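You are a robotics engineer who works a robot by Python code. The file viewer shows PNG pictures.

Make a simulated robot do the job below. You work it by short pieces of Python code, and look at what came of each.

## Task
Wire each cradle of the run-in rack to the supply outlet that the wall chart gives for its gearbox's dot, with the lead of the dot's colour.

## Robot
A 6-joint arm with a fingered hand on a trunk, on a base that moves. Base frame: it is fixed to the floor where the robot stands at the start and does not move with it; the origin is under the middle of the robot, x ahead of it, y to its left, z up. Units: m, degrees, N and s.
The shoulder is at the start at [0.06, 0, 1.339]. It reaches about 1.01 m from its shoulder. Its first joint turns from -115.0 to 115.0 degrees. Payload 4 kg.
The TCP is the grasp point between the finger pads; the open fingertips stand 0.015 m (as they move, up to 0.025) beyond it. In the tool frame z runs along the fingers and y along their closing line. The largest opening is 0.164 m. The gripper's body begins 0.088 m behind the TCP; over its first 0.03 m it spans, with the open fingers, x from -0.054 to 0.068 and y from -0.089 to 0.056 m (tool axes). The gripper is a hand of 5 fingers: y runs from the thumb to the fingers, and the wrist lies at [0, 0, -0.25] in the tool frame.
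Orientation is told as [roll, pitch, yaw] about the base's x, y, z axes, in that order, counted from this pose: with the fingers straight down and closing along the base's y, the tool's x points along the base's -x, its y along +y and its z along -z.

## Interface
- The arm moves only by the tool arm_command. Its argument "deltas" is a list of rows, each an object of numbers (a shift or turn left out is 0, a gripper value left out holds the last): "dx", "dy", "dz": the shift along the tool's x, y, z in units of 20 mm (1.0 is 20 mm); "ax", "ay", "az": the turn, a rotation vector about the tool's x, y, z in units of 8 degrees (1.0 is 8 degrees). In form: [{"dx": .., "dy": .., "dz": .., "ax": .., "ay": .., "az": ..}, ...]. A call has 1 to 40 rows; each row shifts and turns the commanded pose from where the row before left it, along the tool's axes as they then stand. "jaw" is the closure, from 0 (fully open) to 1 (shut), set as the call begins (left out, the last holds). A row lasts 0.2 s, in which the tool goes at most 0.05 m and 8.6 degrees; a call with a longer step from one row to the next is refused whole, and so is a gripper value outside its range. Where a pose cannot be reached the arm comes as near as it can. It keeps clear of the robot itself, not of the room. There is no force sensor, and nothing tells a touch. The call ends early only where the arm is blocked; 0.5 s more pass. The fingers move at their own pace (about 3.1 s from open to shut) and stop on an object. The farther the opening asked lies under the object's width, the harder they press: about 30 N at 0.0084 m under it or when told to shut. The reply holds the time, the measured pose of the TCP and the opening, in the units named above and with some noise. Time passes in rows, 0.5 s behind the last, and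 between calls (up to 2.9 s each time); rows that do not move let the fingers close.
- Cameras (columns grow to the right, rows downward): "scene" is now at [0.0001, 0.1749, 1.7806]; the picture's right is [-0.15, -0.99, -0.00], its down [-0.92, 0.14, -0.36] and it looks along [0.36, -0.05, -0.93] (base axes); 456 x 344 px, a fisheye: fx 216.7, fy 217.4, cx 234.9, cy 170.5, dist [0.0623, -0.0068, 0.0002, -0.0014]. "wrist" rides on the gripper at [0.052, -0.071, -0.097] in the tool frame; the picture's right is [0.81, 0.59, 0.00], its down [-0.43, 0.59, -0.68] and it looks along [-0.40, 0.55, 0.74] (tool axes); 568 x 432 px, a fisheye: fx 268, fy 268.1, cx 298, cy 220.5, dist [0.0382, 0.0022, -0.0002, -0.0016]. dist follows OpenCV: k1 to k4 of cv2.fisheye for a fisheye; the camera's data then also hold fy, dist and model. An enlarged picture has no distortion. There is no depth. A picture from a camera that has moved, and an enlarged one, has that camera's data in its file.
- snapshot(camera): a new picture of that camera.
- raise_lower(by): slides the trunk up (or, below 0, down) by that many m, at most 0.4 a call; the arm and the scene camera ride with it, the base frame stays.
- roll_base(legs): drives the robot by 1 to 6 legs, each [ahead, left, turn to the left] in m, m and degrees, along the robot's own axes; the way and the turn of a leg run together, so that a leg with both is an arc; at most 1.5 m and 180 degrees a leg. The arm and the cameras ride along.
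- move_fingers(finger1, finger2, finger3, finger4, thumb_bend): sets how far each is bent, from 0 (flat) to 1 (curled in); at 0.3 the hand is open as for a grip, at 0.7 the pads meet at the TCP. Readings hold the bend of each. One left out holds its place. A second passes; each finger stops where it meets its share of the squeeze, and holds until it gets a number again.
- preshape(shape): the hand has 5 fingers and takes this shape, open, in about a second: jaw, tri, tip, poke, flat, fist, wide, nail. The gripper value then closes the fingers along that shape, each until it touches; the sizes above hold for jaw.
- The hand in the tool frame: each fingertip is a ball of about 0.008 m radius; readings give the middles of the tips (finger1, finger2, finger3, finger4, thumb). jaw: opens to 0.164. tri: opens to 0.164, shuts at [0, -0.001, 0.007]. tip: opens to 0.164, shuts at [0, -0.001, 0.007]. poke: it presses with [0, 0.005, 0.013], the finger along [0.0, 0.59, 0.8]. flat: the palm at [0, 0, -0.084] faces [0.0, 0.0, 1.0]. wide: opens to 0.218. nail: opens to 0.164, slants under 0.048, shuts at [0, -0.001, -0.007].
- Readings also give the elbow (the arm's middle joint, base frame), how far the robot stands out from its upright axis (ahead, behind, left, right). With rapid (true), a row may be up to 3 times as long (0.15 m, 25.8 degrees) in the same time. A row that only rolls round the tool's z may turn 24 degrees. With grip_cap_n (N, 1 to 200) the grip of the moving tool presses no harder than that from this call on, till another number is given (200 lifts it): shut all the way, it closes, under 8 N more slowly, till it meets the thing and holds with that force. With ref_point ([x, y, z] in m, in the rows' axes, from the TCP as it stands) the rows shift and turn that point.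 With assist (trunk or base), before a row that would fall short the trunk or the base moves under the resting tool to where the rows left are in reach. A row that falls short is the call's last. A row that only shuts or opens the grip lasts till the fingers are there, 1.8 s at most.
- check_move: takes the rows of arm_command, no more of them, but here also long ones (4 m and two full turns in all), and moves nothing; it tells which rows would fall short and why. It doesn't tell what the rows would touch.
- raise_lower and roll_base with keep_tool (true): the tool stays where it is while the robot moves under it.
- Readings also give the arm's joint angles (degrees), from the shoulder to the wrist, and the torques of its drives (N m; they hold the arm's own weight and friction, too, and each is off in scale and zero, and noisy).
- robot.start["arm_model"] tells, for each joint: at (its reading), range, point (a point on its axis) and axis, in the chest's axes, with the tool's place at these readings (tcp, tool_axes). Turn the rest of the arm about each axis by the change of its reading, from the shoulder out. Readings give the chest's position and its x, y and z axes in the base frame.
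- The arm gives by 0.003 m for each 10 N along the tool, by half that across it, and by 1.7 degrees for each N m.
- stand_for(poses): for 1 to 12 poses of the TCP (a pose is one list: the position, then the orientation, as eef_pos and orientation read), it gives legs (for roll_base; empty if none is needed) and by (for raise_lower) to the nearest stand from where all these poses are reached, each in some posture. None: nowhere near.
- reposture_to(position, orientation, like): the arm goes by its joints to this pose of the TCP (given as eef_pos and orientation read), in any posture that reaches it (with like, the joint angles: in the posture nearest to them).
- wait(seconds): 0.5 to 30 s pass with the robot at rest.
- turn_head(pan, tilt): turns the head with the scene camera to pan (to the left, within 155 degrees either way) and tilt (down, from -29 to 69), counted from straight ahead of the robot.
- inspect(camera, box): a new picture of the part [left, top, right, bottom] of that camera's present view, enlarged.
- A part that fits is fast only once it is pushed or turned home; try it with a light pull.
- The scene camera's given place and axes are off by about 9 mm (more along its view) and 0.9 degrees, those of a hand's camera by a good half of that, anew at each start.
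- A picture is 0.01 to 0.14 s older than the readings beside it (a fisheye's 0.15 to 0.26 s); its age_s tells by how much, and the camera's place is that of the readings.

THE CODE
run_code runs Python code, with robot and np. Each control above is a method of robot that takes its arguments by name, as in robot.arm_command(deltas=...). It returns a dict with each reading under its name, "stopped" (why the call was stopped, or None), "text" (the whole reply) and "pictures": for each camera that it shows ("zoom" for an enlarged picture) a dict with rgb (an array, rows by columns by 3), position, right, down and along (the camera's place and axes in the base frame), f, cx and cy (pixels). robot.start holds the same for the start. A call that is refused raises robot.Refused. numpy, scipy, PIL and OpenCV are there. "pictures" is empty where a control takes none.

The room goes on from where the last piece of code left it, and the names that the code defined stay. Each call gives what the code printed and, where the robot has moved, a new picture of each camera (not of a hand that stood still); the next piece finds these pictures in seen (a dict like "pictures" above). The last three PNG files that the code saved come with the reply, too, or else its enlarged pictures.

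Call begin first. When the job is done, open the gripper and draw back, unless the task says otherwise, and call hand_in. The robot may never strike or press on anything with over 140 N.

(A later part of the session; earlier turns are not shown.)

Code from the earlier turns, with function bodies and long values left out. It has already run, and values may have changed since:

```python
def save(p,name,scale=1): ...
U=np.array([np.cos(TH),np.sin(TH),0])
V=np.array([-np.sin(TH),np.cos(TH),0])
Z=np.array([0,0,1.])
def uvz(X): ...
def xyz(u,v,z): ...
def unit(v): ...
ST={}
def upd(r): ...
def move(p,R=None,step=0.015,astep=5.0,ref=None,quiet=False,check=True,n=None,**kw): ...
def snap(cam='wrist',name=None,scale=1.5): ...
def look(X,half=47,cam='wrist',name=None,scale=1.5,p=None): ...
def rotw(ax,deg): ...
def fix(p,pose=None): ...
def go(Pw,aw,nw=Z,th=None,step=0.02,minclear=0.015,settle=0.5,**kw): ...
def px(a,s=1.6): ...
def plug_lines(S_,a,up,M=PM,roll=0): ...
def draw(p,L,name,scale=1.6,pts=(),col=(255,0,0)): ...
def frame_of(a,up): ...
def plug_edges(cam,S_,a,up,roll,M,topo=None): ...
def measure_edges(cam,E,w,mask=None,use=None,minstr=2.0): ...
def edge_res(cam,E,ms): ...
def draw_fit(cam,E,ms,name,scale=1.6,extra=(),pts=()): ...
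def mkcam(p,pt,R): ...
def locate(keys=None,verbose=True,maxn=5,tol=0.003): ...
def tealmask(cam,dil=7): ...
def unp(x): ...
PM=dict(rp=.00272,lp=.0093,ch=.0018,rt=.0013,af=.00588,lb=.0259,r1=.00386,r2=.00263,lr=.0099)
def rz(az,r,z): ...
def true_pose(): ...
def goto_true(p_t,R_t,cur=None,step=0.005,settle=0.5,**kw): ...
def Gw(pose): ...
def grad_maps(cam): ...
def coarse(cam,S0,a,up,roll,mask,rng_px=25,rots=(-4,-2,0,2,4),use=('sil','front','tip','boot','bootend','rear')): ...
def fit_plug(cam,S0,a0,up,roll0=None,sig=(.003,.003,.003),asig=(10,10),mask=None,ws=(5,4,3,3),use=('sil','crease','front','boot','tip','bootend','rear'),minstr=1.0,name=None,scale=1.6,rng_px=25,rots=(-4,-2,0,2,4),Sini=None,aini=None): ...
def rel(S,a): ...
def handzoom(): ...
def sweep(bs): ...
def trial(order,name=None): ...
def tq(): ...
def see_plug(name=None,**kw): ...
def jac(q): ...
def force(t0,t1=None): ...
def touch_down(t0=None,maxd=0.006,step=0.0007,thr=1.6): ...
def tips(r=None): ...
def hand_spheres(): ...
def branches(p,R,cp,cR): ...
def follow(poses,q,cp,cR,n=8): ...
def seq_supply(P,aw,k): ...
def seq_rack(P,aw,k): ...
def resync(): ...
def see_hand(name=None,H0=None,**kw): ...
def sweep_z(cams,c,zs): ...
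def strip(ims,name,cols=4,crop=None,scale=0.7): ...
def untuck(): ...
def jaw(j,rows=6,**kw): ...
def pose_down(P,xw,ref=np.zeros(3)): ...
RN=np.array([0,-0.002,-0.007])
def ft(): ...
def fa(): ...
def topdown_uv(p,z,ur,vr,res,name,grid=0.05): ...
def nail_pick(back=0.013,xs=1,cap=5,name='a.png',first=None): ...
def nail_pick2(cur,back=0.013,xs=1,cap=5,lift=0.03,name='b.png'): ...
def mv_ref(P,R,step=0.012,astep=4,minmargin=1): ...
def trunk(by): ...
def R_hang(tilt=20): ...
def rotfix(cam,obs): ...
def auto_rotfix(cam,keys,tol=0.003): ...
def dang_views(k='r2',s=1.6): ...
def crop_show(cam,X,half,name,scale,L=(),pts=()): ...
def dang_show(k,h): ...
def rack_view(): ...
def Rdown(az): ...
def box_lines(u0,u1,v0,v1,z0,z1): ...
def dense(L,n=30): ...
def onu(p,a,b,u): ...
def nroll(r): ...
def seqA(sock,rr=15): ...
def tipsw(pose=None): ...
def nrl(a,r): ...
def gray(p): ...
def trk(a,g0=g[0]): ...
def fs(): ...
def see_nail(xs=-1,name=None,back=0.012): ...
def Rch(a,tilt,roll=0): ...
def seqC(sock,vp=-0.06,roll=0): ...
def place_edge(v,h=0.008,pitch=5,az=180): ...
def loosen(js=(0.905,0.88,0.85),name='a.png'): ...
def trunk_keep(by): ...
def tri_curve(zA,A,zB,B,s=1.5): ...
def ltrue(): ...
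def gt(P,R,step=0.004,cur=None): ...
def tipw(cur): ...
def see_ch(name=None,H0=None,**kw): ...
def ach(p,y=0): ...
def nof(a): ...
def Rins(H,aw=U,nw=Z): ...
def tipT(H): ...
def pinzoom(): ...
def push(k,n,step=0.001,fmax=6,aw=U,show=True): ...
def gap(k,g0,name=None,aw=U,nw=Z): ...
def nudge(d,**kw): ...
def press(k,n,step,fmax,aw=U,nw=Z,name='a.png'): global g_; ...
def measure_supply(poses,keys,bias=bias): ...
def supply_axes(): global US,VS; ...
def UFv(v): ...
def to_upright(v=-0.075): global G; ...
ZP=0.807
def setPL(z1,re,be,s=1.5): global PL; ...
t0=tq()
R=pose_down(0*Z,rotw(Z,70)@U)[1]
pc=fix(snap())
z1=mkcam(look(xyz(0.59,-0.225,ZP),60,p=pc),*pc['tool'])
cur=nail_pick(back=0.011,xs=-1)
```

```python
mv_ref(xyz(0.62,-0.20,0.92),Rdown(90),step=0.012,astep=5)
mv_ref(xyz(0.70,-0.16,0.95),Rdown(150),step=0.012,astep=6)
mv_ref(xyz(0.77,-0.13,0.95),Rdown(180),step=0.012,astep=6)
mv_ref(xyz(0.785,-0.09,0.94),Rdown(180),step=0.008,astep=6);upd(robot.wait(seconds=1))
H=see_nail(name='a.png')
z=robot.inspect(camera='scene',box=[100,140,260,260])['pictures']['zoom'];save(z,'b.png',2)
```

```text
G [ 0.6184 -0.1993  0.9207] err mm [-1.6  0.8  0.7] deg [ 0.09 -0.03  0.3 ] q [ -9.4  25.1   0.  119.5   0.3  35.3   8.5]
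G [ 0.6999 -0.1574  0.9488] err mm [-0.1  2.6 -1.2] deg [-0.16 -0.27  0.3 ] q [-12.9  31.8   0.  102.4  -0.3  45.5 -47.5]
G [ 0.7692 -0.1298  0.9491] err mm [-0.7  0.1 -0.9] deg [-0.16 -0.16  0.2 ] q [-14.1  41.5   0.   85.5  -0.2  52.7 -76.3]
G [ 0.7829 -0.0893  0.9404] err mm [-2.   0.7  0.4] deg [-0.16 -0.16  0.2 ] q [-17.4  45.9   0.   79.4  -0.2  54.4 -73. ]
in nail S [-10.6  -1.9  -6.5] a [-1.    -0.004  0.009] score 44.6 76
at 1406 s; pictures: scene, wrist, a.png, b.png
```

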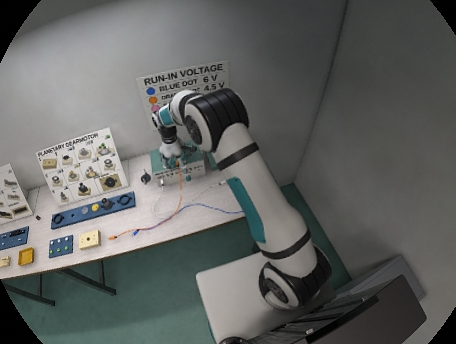

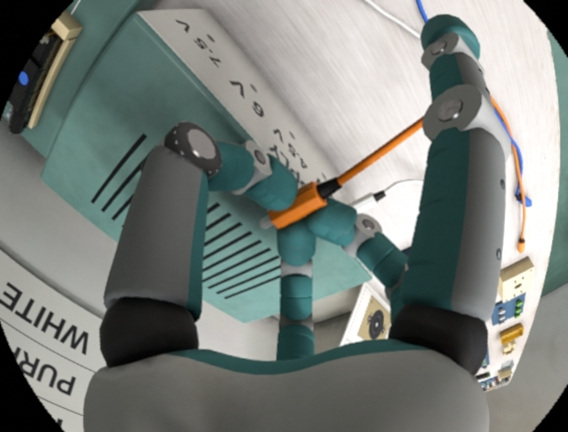

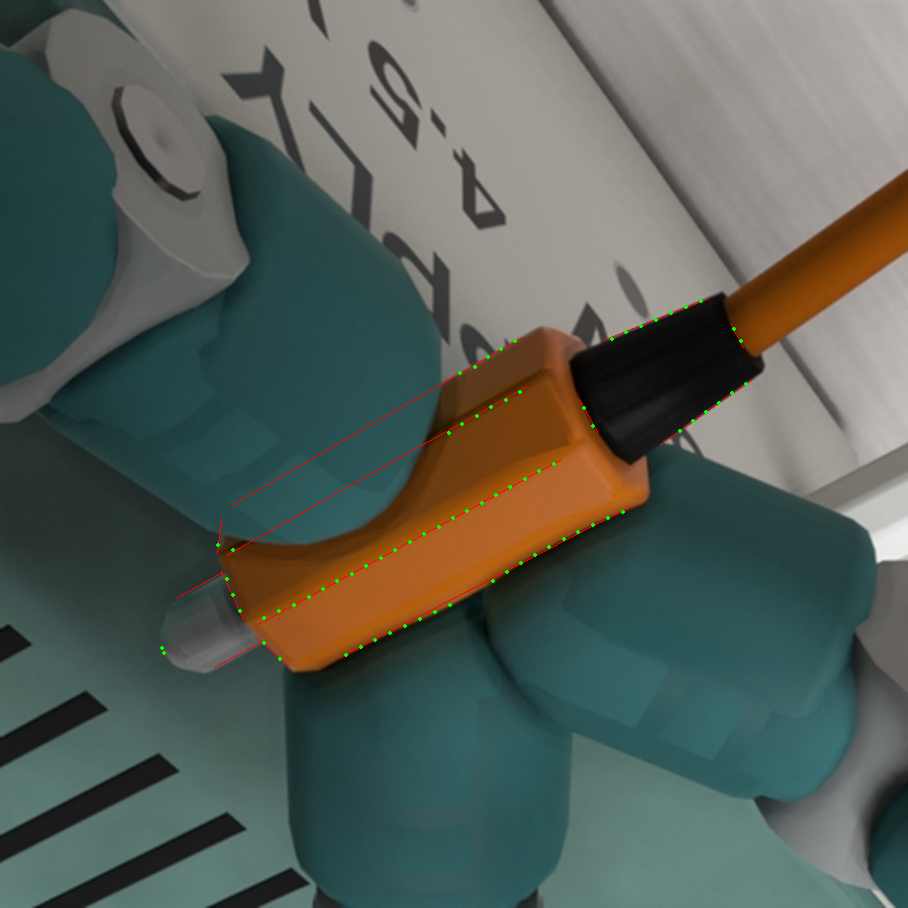

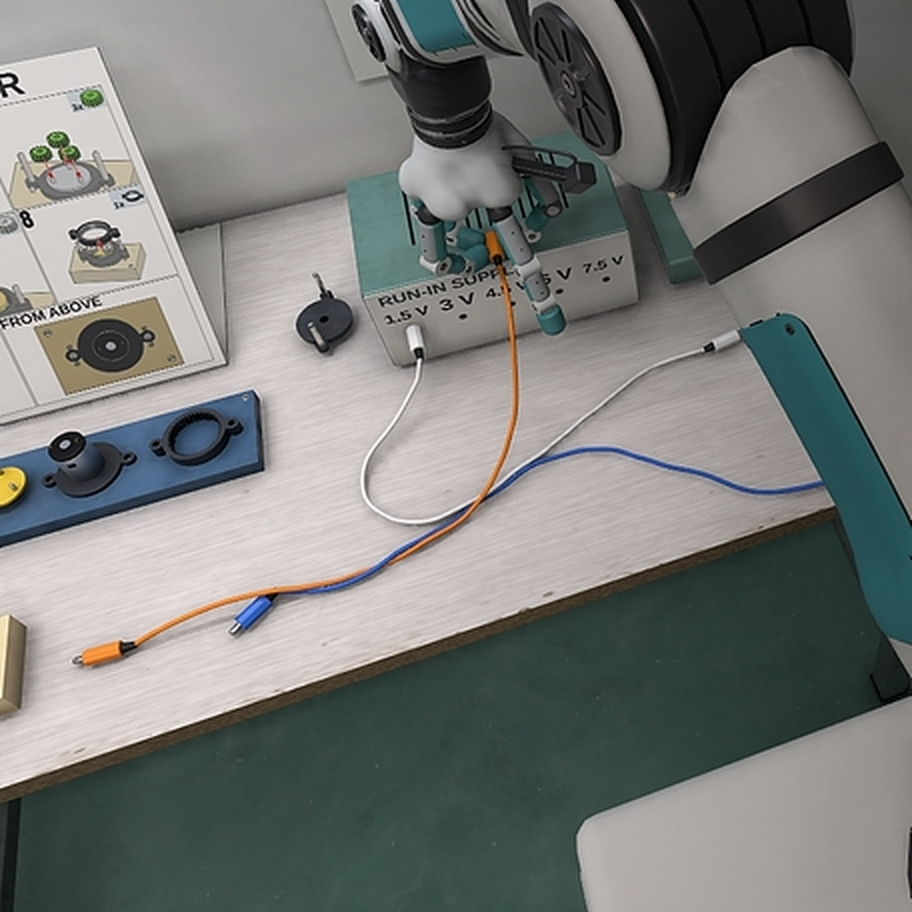

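```python
mv_ref(xyz(0.80,-0.10,0.975),Rdown(180),step=0.008)
mv_ref(xyz(0.84,-0.11,0.975),Rdown(180),step=0.008)
mv_ref(xyz(0.79,-0.085,0.94),Rdown(180),step=0.008);upd(robot.wait(seconds=1))
z=robot.inspect(camera='scene',box=[100,140,260,260])['pictures']['zoom'];save(z,'b.png',2)
```

```text
G [ 0.7981 -0.1007  0.9742] err mm [-1.9 -0.7 -0.8] deg [-0.1  -0.28  0.2 ] q [-16.   44.9   0.   75.7  -0.2  59.  -74.4]
G [ 0.8394 -0.1099  0.9751] err mm [-0.6  0.1  0.1] deg [-0.07 -0.19  0.2 ] q [-14.3  51.5   0.   64.   -0.2  64.2 -76.1]
G [ 0.7888 -0.0854  0.94  ] err mm [-1.2 -0.4  0. ] deg [-0.19 -0.25  0.2 ] q [-17.6  47.    0.   77.4  -0.2  55.3 -72.8]
at 1412 s; pictures: scene, wrist, b.png
```

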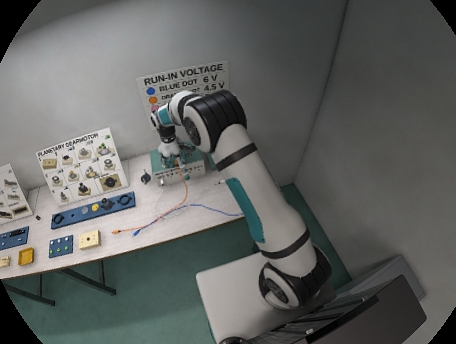

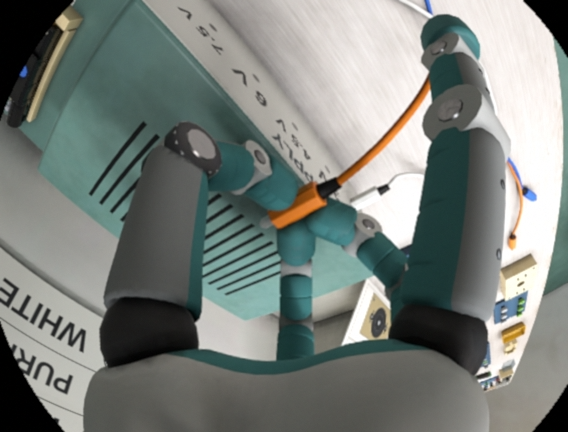

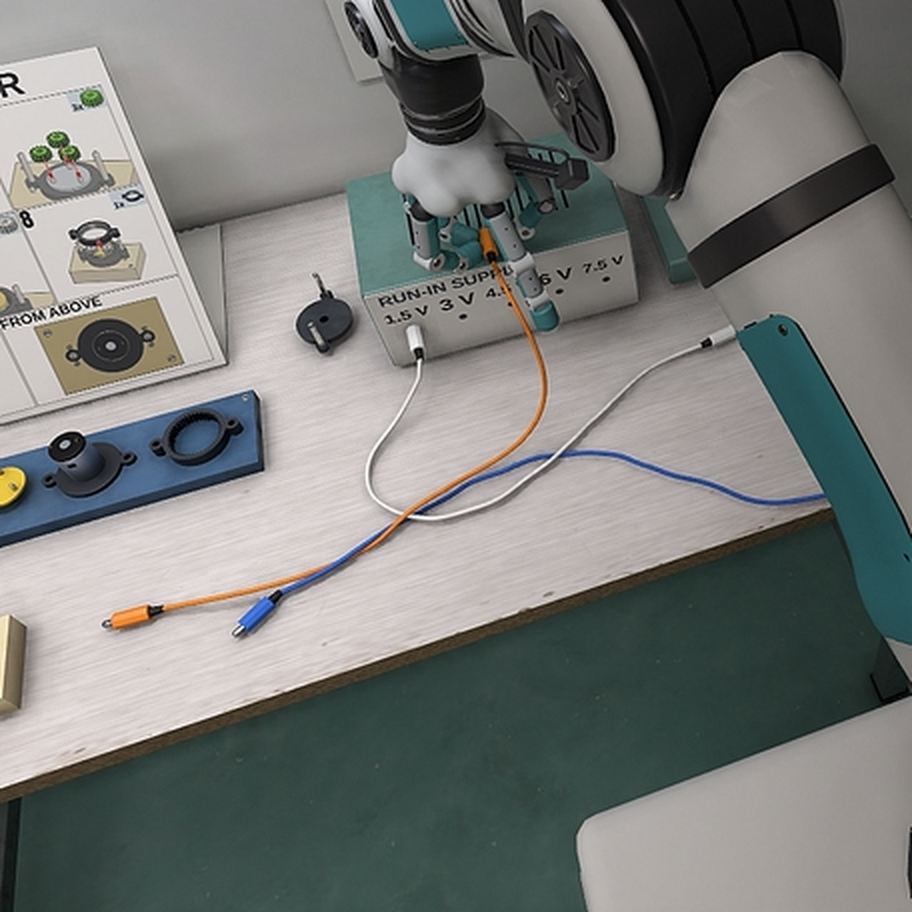

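```python
ims=[]
def cz(): return robot.inspect(camera='wrist',box=[270,90,430,250])['pictures']['zoom']
P=xyz(0.78,-0.085,0.945)
for R in (Rdown(180),Rdown(150),Rdown(210),rotw(V,-20)@Rdown(180)):
    mv_ref(P,R,step=0.008);upd(robot.wait(seconds=0.5));ims.append(cz())
    if len(ims)==2: save(snap(),'b.png',1.6)
mv_ref(P,Rdown(180),step=0.008)
strip(ims,'a.png')
```

```text
G [ 0.778  -0.0841  0.9457] err mm [-2.   0.9  0.7] deg [-0.16 -0.16  0.2 ] q [-17.9  44.9   0.   80.3  -0.2  54.5 -72.5]
G [ 0.779  -0.0839  0.9448] err mm [-1.1  1.1 -0.2] deg [0.  0.  0.3] q [-17.8  45.4   0.   79.5   0.   55.  -42.9]
G [ 0.7798 -0.0833  0.9451] err mm [-0.2  1.7  0.1] deg [-0.23  0.16  0.1 ] q [ -17.9   45.     0.    79.9   -0.1   55.1 -102.4]
G [ 0.779  -0.0849  0.9441] err mm [-1.   0.1 -0.9] deg [ 0.09 -0.03  0.43] q [-20.3  35.9   0.   98.8 -14.4  26.9 -58.7]
G [ 0.7789 -0.0833  0.9454] err mm [-1.1  1.7  0.4] deg [0.03 0.09 0.  ] q [-17.8  45.4   0.   79.5   0.1  55.1 -72.7]
at 1425 s; pictures: scene, wrist, b.png, a.png
```

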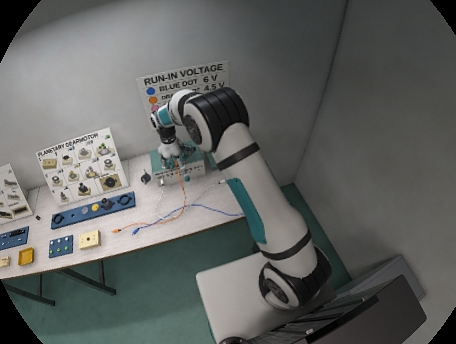

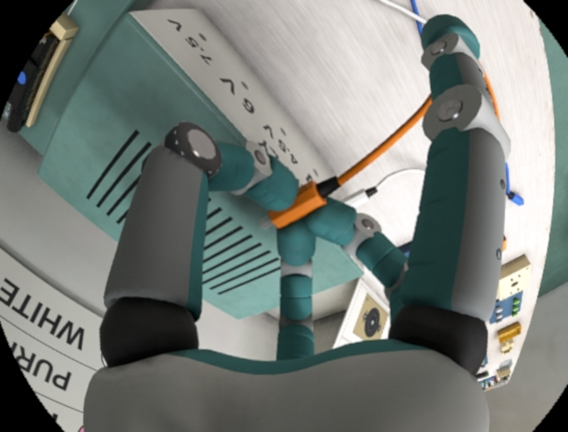

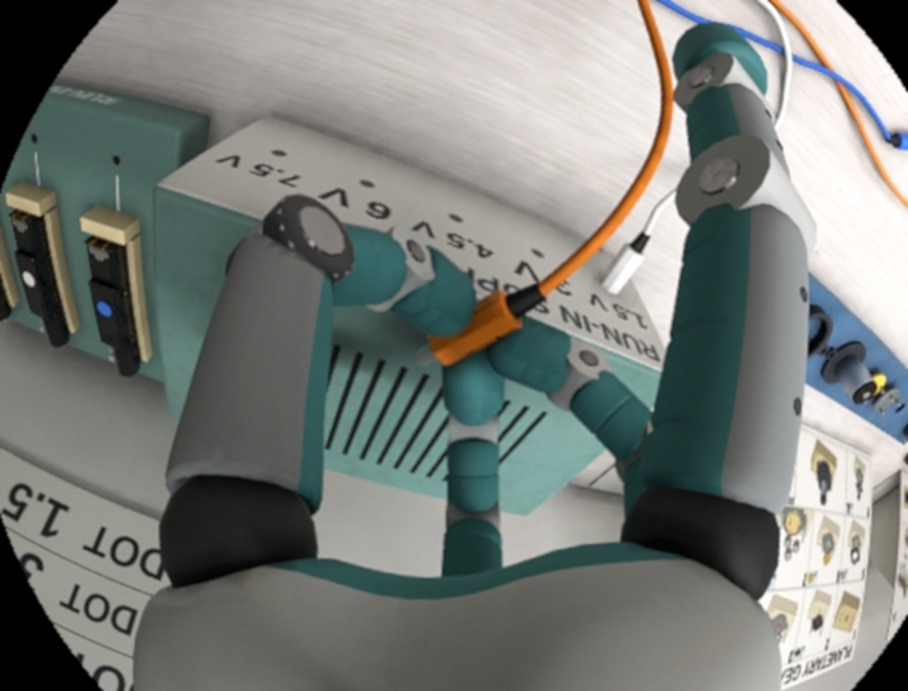

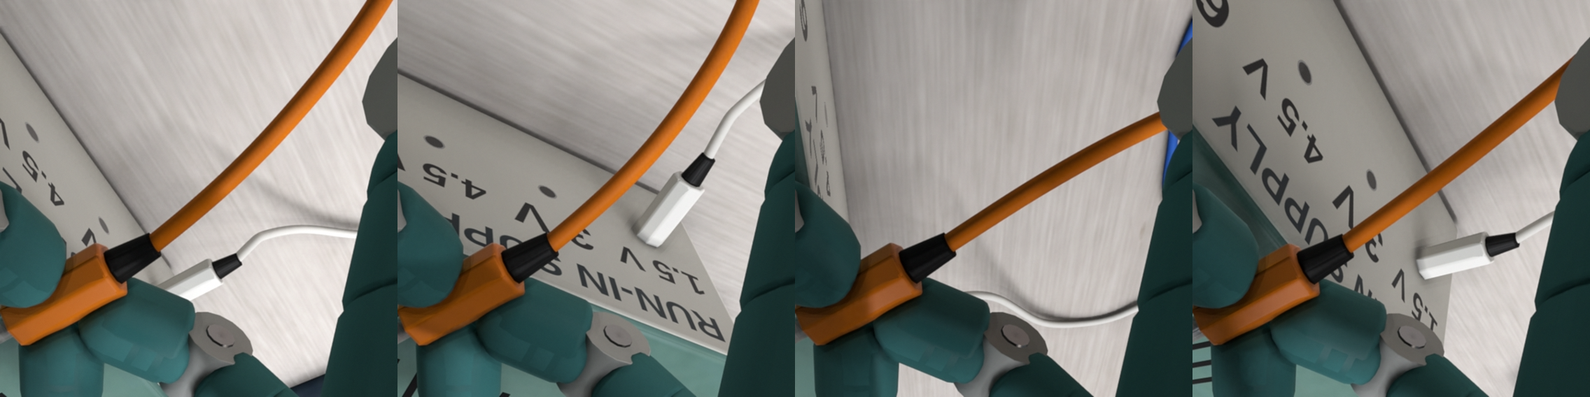

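```python
def place_edge(v,h=0.003,pitch=6,az=180):
    UF=UFv(v);Rp=rotw(V,-pitch)@Rdown(az);a=rotw(Z,az-180)@U
    mv_ref(xyz(UF+0.012,v,0.936),Rp,step=0.008);upd(robot.wait(seconds=0.5))
    H=see_nail();rear=H['S'][0]+PM['lb'];t0=tq()
    Pg=xyz(UF,v,0.926)+(rear-h)*a
    goto_true(Pg-Rp@RN,Rp,step=0.004,quiet=True);print(uvz(Gw(true_pose())),force(t0).round(1))
    goto_true(Pg-0.0045*Z-Rp@RN,Rp,step=0.002,quiet=True);print(uvz(Gw(true_pose())),force(t0).round(1),fa())
    return t0
t0=place_edge(-0.11,h=0.0025)
loosen(js=(0.91,0.895))
z=robot.inspect(camera='scene',box=[130,140,250,240])['pictures']['zoom'];save(z,'b.png',2)
```

```text
G [ 0.7967 -0.1096  0.9355] err mm [-1.6  0.5 -0.5] deg [0.07 0.19 0.2 ] q [-15.8  44.1   0.   83.4  -2.1  46.8 -73.3]
in nail S [-10.6  -2.1  -6.4] a [-1.    -0.001 -0.011] score 42.6 77
[ 0.8005 -0.1095  0.9266] [-0.1 -0.1 -0.3]
[ 0.7993 -0.1095  0.9225] [-0.5 -0.1  2. ] [[93, -31, 4], [7, 11, -8], [-7, 11, -8], [-89, -28, 6], [0, -14, -8]]
0.0177
at 1435 s; pictures: scene, wrist, a.png, b.png
```

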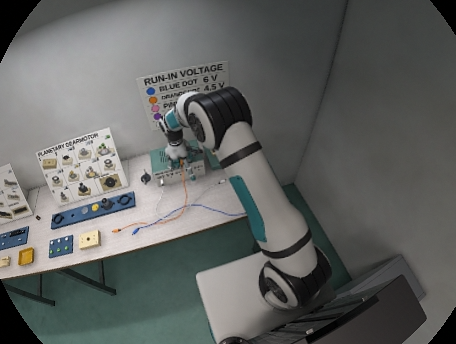

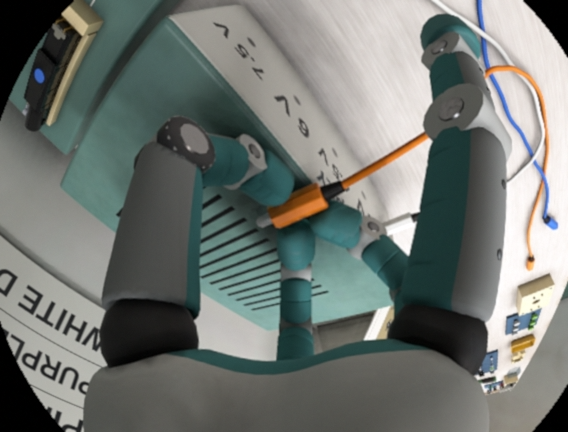

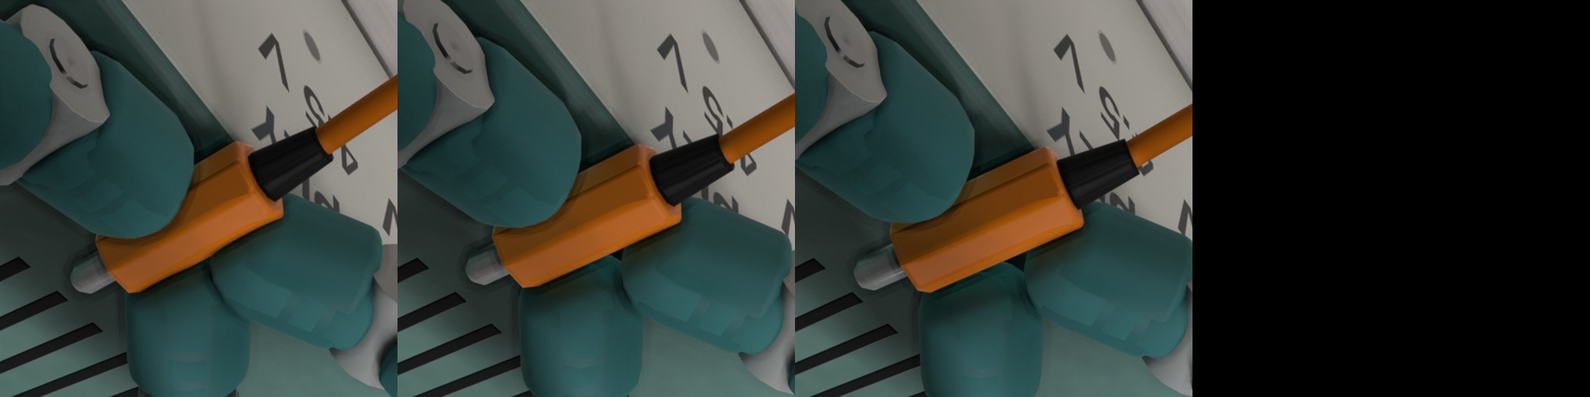

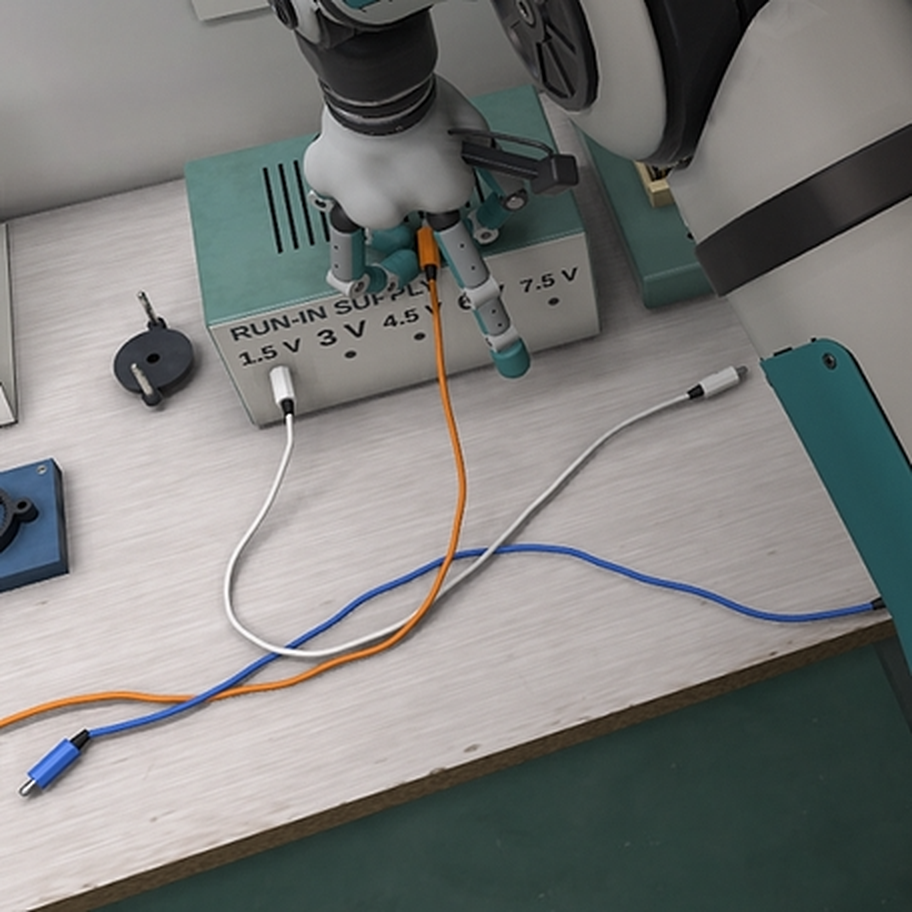

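```python
def regrip():
    jaw(1.0,5,grip_cap_n=5);upd(robot.wait(seconds=0.5));print(ST['r']['opening'])
    move(ST['cp_']+0.008*Z,step=0.004,quiet=True);jaw(1.0,2,grip_cap_n=8)
regrip()
t0=place_edge(-0.098,h=0.002)
loosen(js=(0.91,0.895,0.88))
```

```text
0.0107
G [ 0.7967 -0.0968  0.9361] err mm [-1.7  1.2  0.1] deg [-0.21  0.29  0.17] q [-17.   44.6   0.   82.6  -2.4  47.2 -72. ]
in nail S [-10.   -1.   -7.4] a [-1.     0.007 -0.017] score 42.0 90
[ 0.801  -0.0997  0.9259] [ 0.1  0.  -0.2]
[ 0.8006 -0.0968  0.9216] [0.2 0.  0.3] [[89, -29, 5], [8, 12, -8], [-8, 11, -8], [-90, -29, 4], [1, -13, -7]]
0.0184
at 1450 s; pictures: scene, wrist, a.png
```

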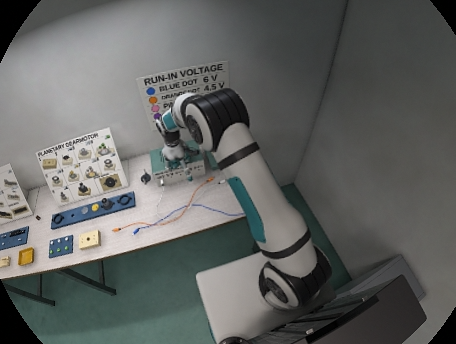

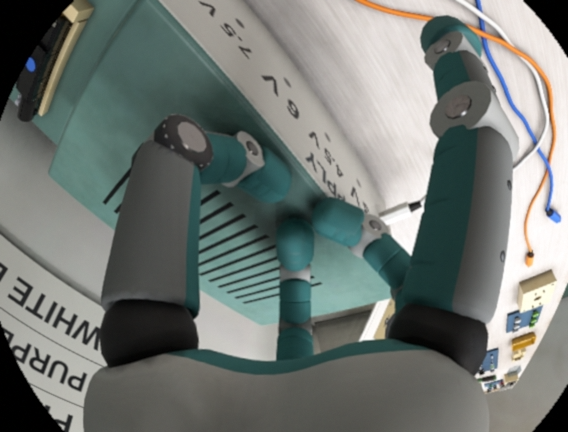

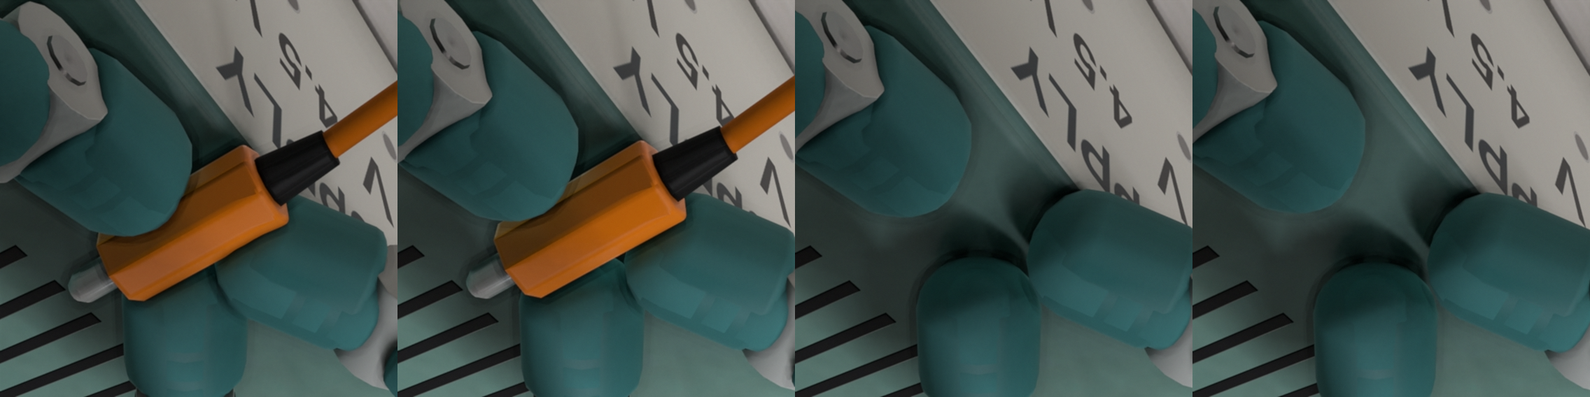

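```python
move(ST['cp_']+0.04*Z,step=0.012,quiet=True);jaw(0.85,4,grip_cap_n=200)
mv_ref(xyz(0.70,-0.16,0.98),Rdown(130),step=0.02,astep=7)
mv_ref(xyz(0.62,-0.24,0.98),Rdown(90),step=0.02,astep=7);upd(robot.wait(seconds=0.5))
pc=fix(snap());topdown_uv(pc,0.805,(0.49,0.86),(-0.5,0.1),0.0007,'a.png')
```

```text
G [ 0.6993 -0.1584  0.9809] err mm [-0.7  1.6  0.9] deg [0.  0.  0.2] q [-12.7  28.9   0.  101.8   0.   49.2 -27.9]
G [ 0.621  -0.2405  0.9787] err mm [ 1.  -0.5 -1.3] deg [ 0.38 -0.13  0.5 ] q [ -4.4  17.7   0.  119.3   0.6  42.9   3.1]
at 1457 s; pictures: scene, wrist, a.png
```

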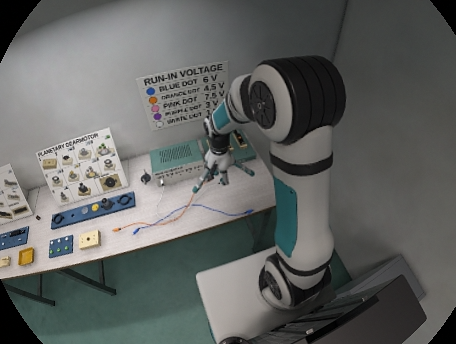

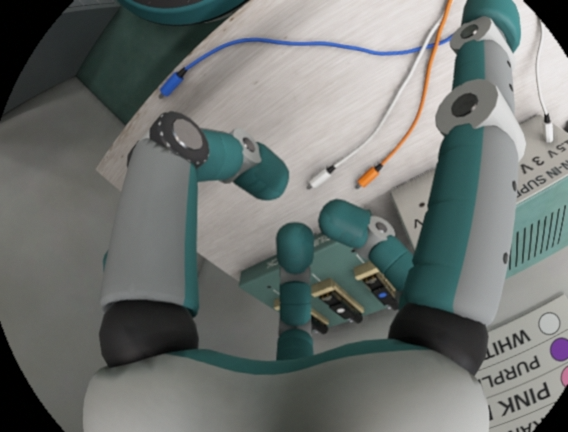

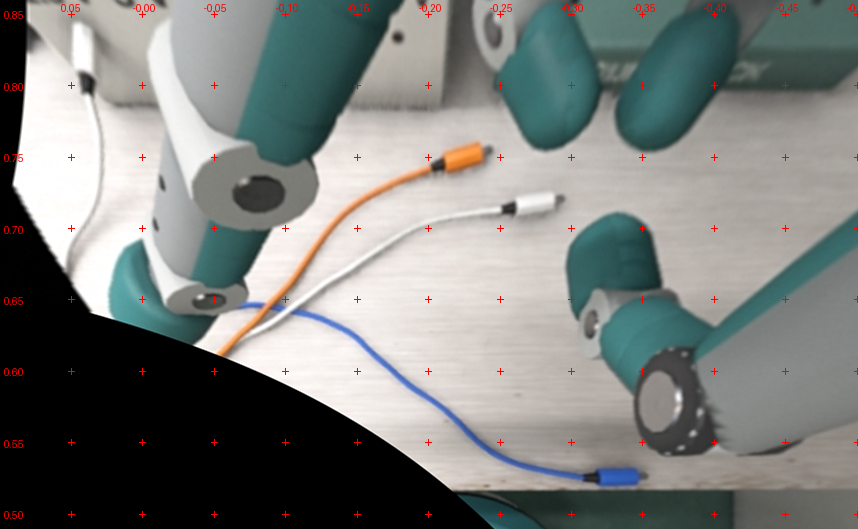

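```python
ZP=0.807
PL=dict(S=xyz(0.526,-0.346,ZP),a=unit(xyz(0.02,-1,0)),roll=None)
R=pose_down(0*Z,-PL['a'])[1]
mv_ref(xyz(0.535,-0.325,0.875),R,step=0.015);upd(robot.wait(seconds=0.5))
cur=see_plug('c.png',asig=(1,12),rots=(-12,-9,-6,-3,0,3,6,9,12),rng_px=70,sig=(.006,.0007,.006))
cur=nail_pick(back=0.012,xs=-1)
```

```text
G [ 0.5375 -0.3245  0.8746] err mm [ 2.5  0.5 -0.4] deg [-0.13 -0.06  0.35] q [  7.7  23.3   0.  134.1  -0.1  22.4  -9.5]
plug [ 0.5273 -0.3425  0.807 ] [ 0.0328 -0.9995 -0.003 ] score 50.5 98 [-3.41 -0.1  -1.36] [-0.2 -0.7]
G [ 0.5278 -0.331   0.8409] err mm [ 1.  -0.5 -1.1] deg [-0.06  0.13  0.12] q [  9.   28.6   0.  134.3  -0.2  17.  -11.2]
plug [ 0.5272 -0.342   0.807 ] [ 0.0396 -0.9991 -0.0134] score 53.9 79 [-0.91  0.89  0.45] [-0.8 -0.4]
at 1462 s; pictures: scene, wrist, c.png, a.png
```

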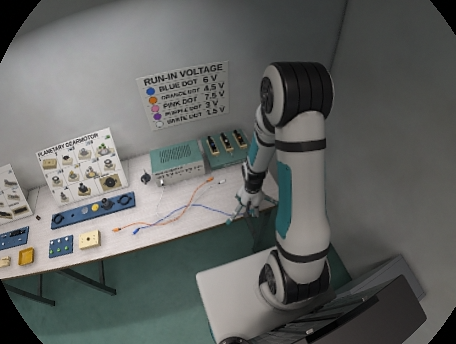

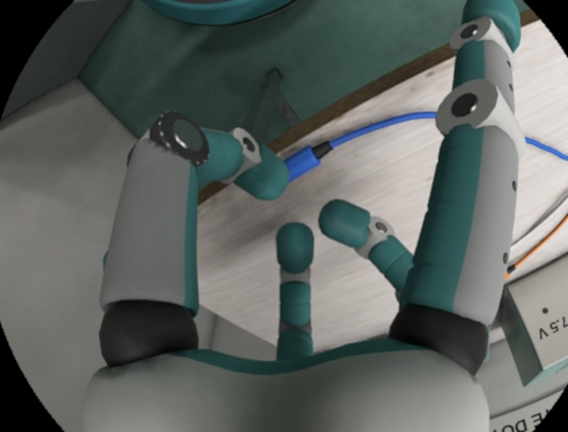

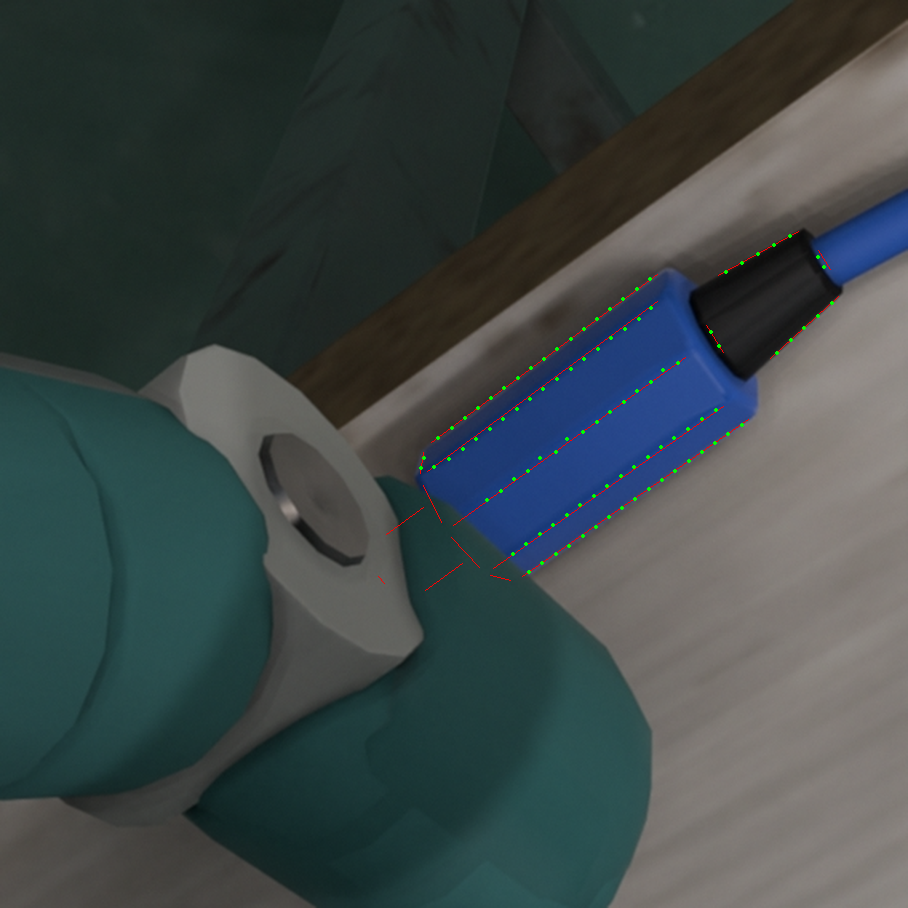

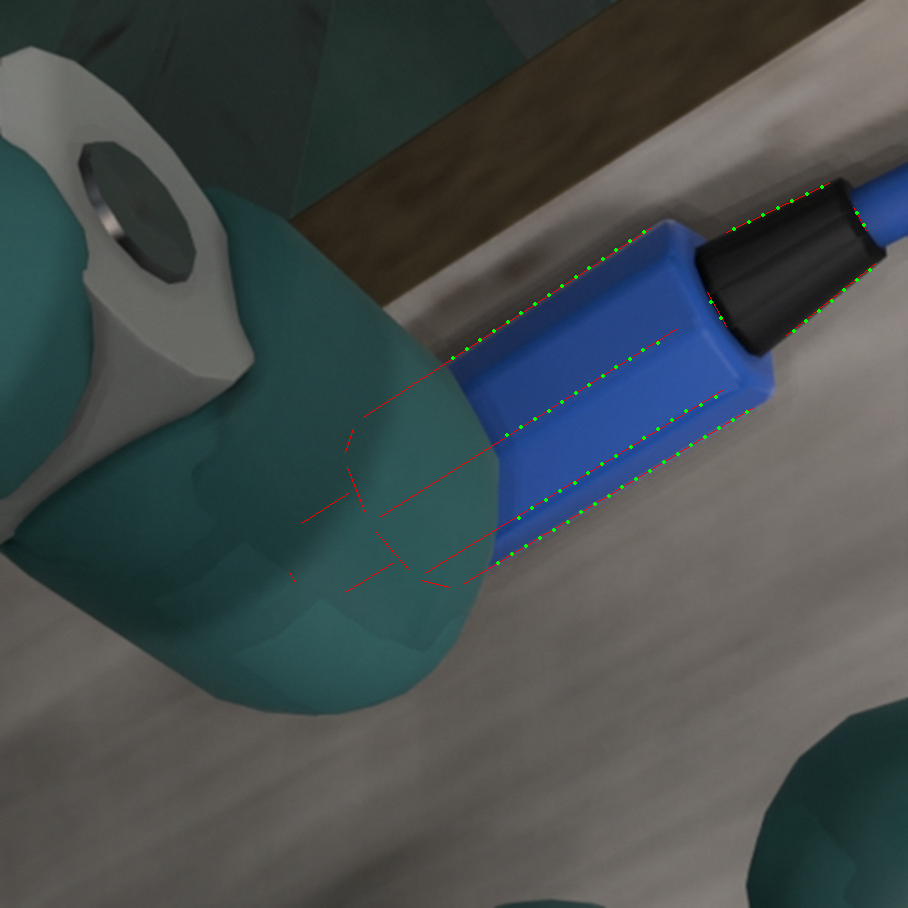

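```python
nail_pick2(cur,back=0.013,xs=-1,lift=0.03);print(fa())
assert 0.009<ST['r']['opening']<0.016
mv_ref(xyz(0.56,-0.38,0.838),Rdown(115),step=0.008,astep=4)
mv_ref(xyz(0.61,-0.42,0.84),Rdown(150),step=0.008,astep=4)
mv_ref(xyz(0.67,-0.41,0.85),Rdown(185),step=0.008,astep=4);upd(robot.wait(seconds=0.5))
H=see_nail()
save(snap(),'a.png',1.6)
```

```text
plug [ 0.5276 -0.3428  0.807 ] [ 0.0379 -0.9992 -0.008 ] score 49.2 81 [ 0.6   0.37 -0.15] [-0.5  0.1]
G [ 0.5275 -0.3275  0.8106] err mm [0.9 0.2 1.1] deg [0.01 0.07 0.44] q [  8.4  33.9   0.  133.1  -0.8  13.1 -10.5]
1.0 cmd z 0.8085 [ 0.5264 -0.3291  0.8088] [-0.1  0.7  0.2] [-0.05 -0.06 -0.06]
2.0 cmd z 0.8075 [ 0.5267 -0.3286  0.8091] [-0.2  0.7  1.2] [ 0.36 -0.1  -0.07]
3.0 cmd z 0.8065 [ 0.5274 -0.3292  0.8081] [-0.1 -0.1 -0.1] [0.24 0.07 0.01]
4.0 cmd z 0.8055 [ 0.5267 -0.3284  0.8071] [ 0.3 -0.2  2.8] [0.84 0.06 0.05]
0.0131 [[6.7, 8.0, -8.0], [-7.4, 8.0, -8.0], [0.5, -17.2, -8.8]] [-0.2  0.   2.3]
G [ 0.5268 -0.3286  0.8358] err mm [ 0.2 -0.8  0.3] deg [0.01 0.07 0.44] q [  8.5  29.5   0.  134.2  -0.6  16.4 -10.7]
0.011 [[7.7, 7.8, -7.5], [-7.1, 6.8, -8.5], [-0.4, -17.1, -6.9]]
[[95, -31, 3], [8, 8, -8], [-7, 7, -8], [-90, -29, 5], [0, -17, -7]]
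G [ 0.5608 -0.3807  0.8377] err mm [ 0.8 -0.7 -0.3] deg [-0.02  0.2   0.2 ] q [ 14.9  32.4   0.  126.9  -0.2  20.8 -40.3]
G [ 0.6109 -0.4191  0.8397] err mm [ 0.8  0.9 -0.3] deg [ 0.14 -0.01 -0.  ] q [ 18.1  37.    0.  116.3   0.4  26.8 -78.9]
G [ 0.672  -0.41    0.8496] err mm [ 2.   0.  -0.4] deg [-0.02 -0.1   0.4 ] q [  14.9   40.6    0.   106.3    0.2   32.9 -110.8]
in nail S [-12.7  -5.9  -6.9] a [-0.999 -0.027  0.023] score 36.6 86
at 1479 s; pictures: scene, wrist, b.png, a.png
```

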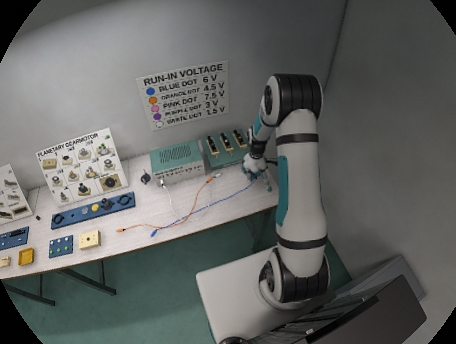

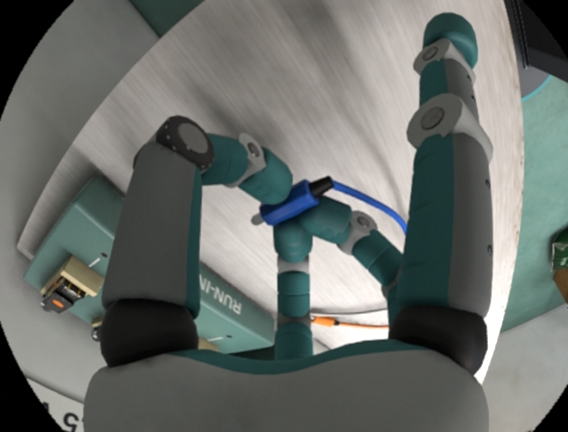

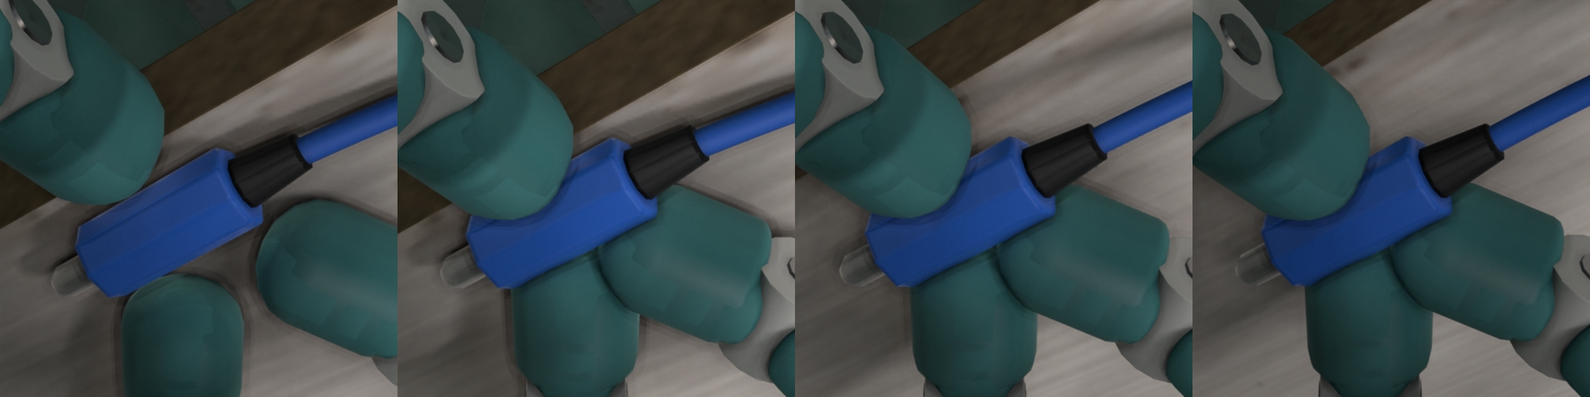

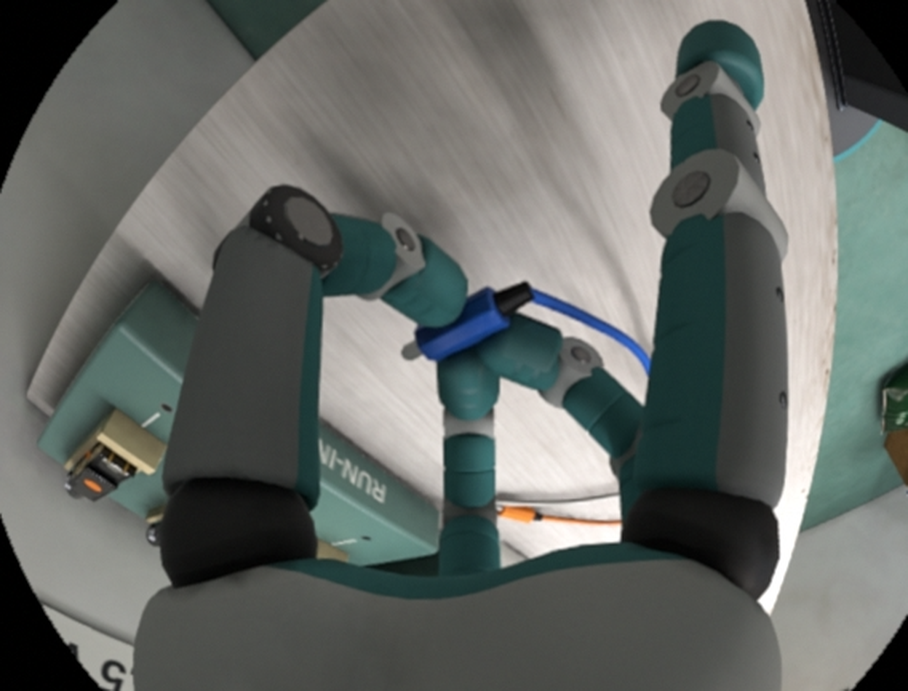

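```python
ims=[cz()]
for P,R in ((xyz(0.67,-0.385,0.85),Rdown(185)),(xyz(0.67,-0.385,0.85),Rdown(120)),(xyz(0.67,-0.385,0.85),Rdown(70)),(xyz(0.67,-0.385,0.85),Rdown(180)),(xyz(0.67,-0.36,0.92),Rdown(130))):
    mv_ref(P,R,step=0.008,astep=6);upd(robot.wait(seconds=1));ims.append(cz())
strip(ims,'a.png',cols=3,scale=0.8)
```

```text
G [ 0.6713 -0.3846  0.8497] err mm [ 1.3  0.4 -0.3] deg [-0.05 -0.19  0.3 ] q [  12.1   40.     0.   107.7    0.2   32.1 -107.8]
G [ 0.6715 -0.3846  0.8492] err mm [ 1.5  0.4 -0.8] deg [0.18 0.14 0.4 ] q [ 12.2  40.4   0.  106.8   0.3  32.9 -43.2]
G [ 0.6707 -0.3857  0.8504] err mm [ 0.7 -0.7  0.4] deg [0.14 0.01 0.5 ] q [ 12.4  40.4   0.  106.8   0.3  32.9   6.5]
G [ 0.6719 -0.3839  0.8499] err mm [ 1.9  1.  -0.1] deg [-0.06  0.13  0.3 ] q [  12.    40.     0.   107.4    0.    32.6 -102.9]
G [ 0.6712 -0.3601  0.9213] err mm [ 1.2 -0.1  1.3] deg [-0.03  0.09  0.  ] q [  9.3  31.    0.  109.3  -0.1  39.6 -49.7]
at 1497 s; pictures: scene, wrist, a.png
```

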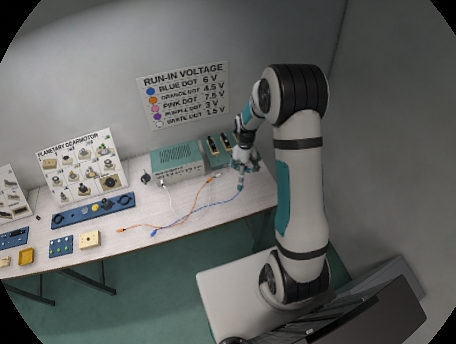

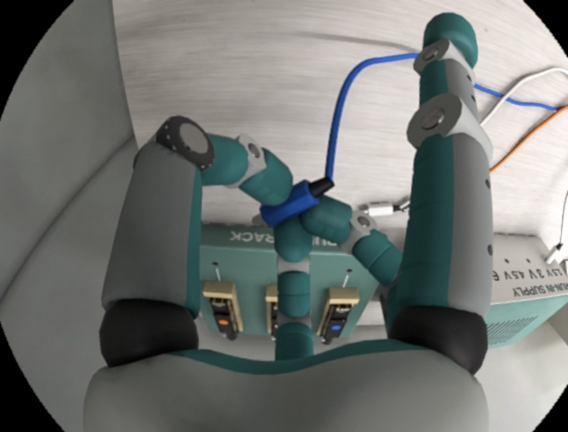

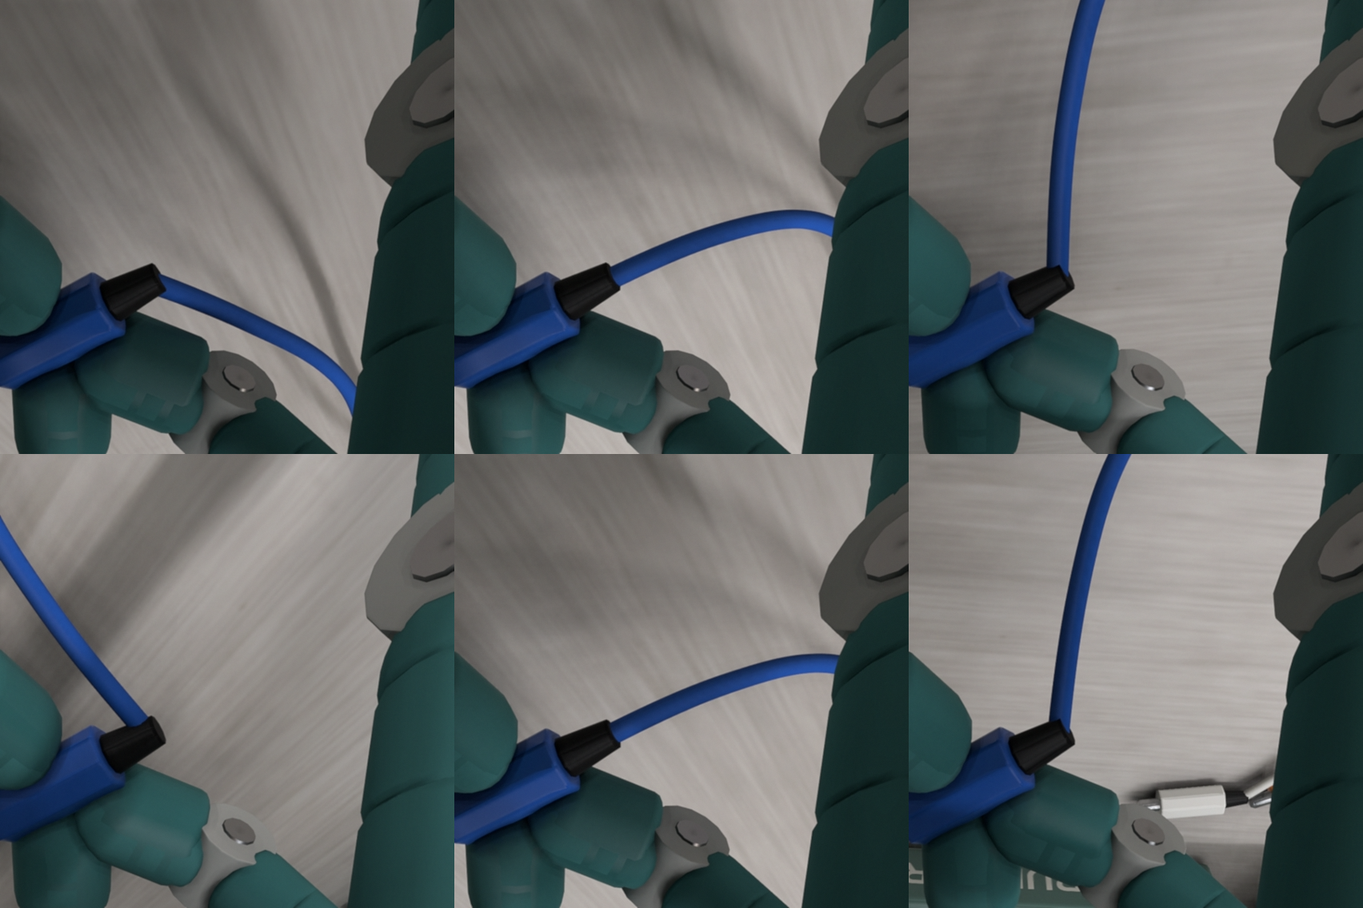

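```python
mv_ref(xyz(0.72,-0.368,0.90),Rdown(180),step=0.008,astep=6)
mv_ref(xyz(0.76,-0.368,0.91),Rdown(180),step=0.008,astep=6);upd(robot.wait(seconds=0.5))
pc=locate(keys=['r1','r2','r3']);ZR=0.8384
topdown_uv(pc,ZR,(0.76,0.96),(-0.51,-0.25),0.0003,'a.png',grid=0.02)
z=robot.inspect(camera='scene',box=[100,140,280,260])['pictures']['zoom'];save(z,'b.png',2)
```

```text
G [ 0.7215 -0.3658  0.9015] err mm [1.4 2.2 1.5] deg [-0.03  0.22  0.3 ] q [  9.2  39.    0.   98.8  -0.1  42.2 -99.8]
G [ 0.7609 -0.3662  0.9096] err mm [ 0.8  1.8 -0.4] deg [-0.06  0.13  0.  ] q [  8.6  43.    0.   89.8  -0.1  47.2 -99. ]
locate ['r2'] corr mm [-0.82 -0.81 -0.89] deg [-0.002  0.016 -0.006] res 0.4
at 1501 s; pictures: scene, wrist, a.png, b.png
```

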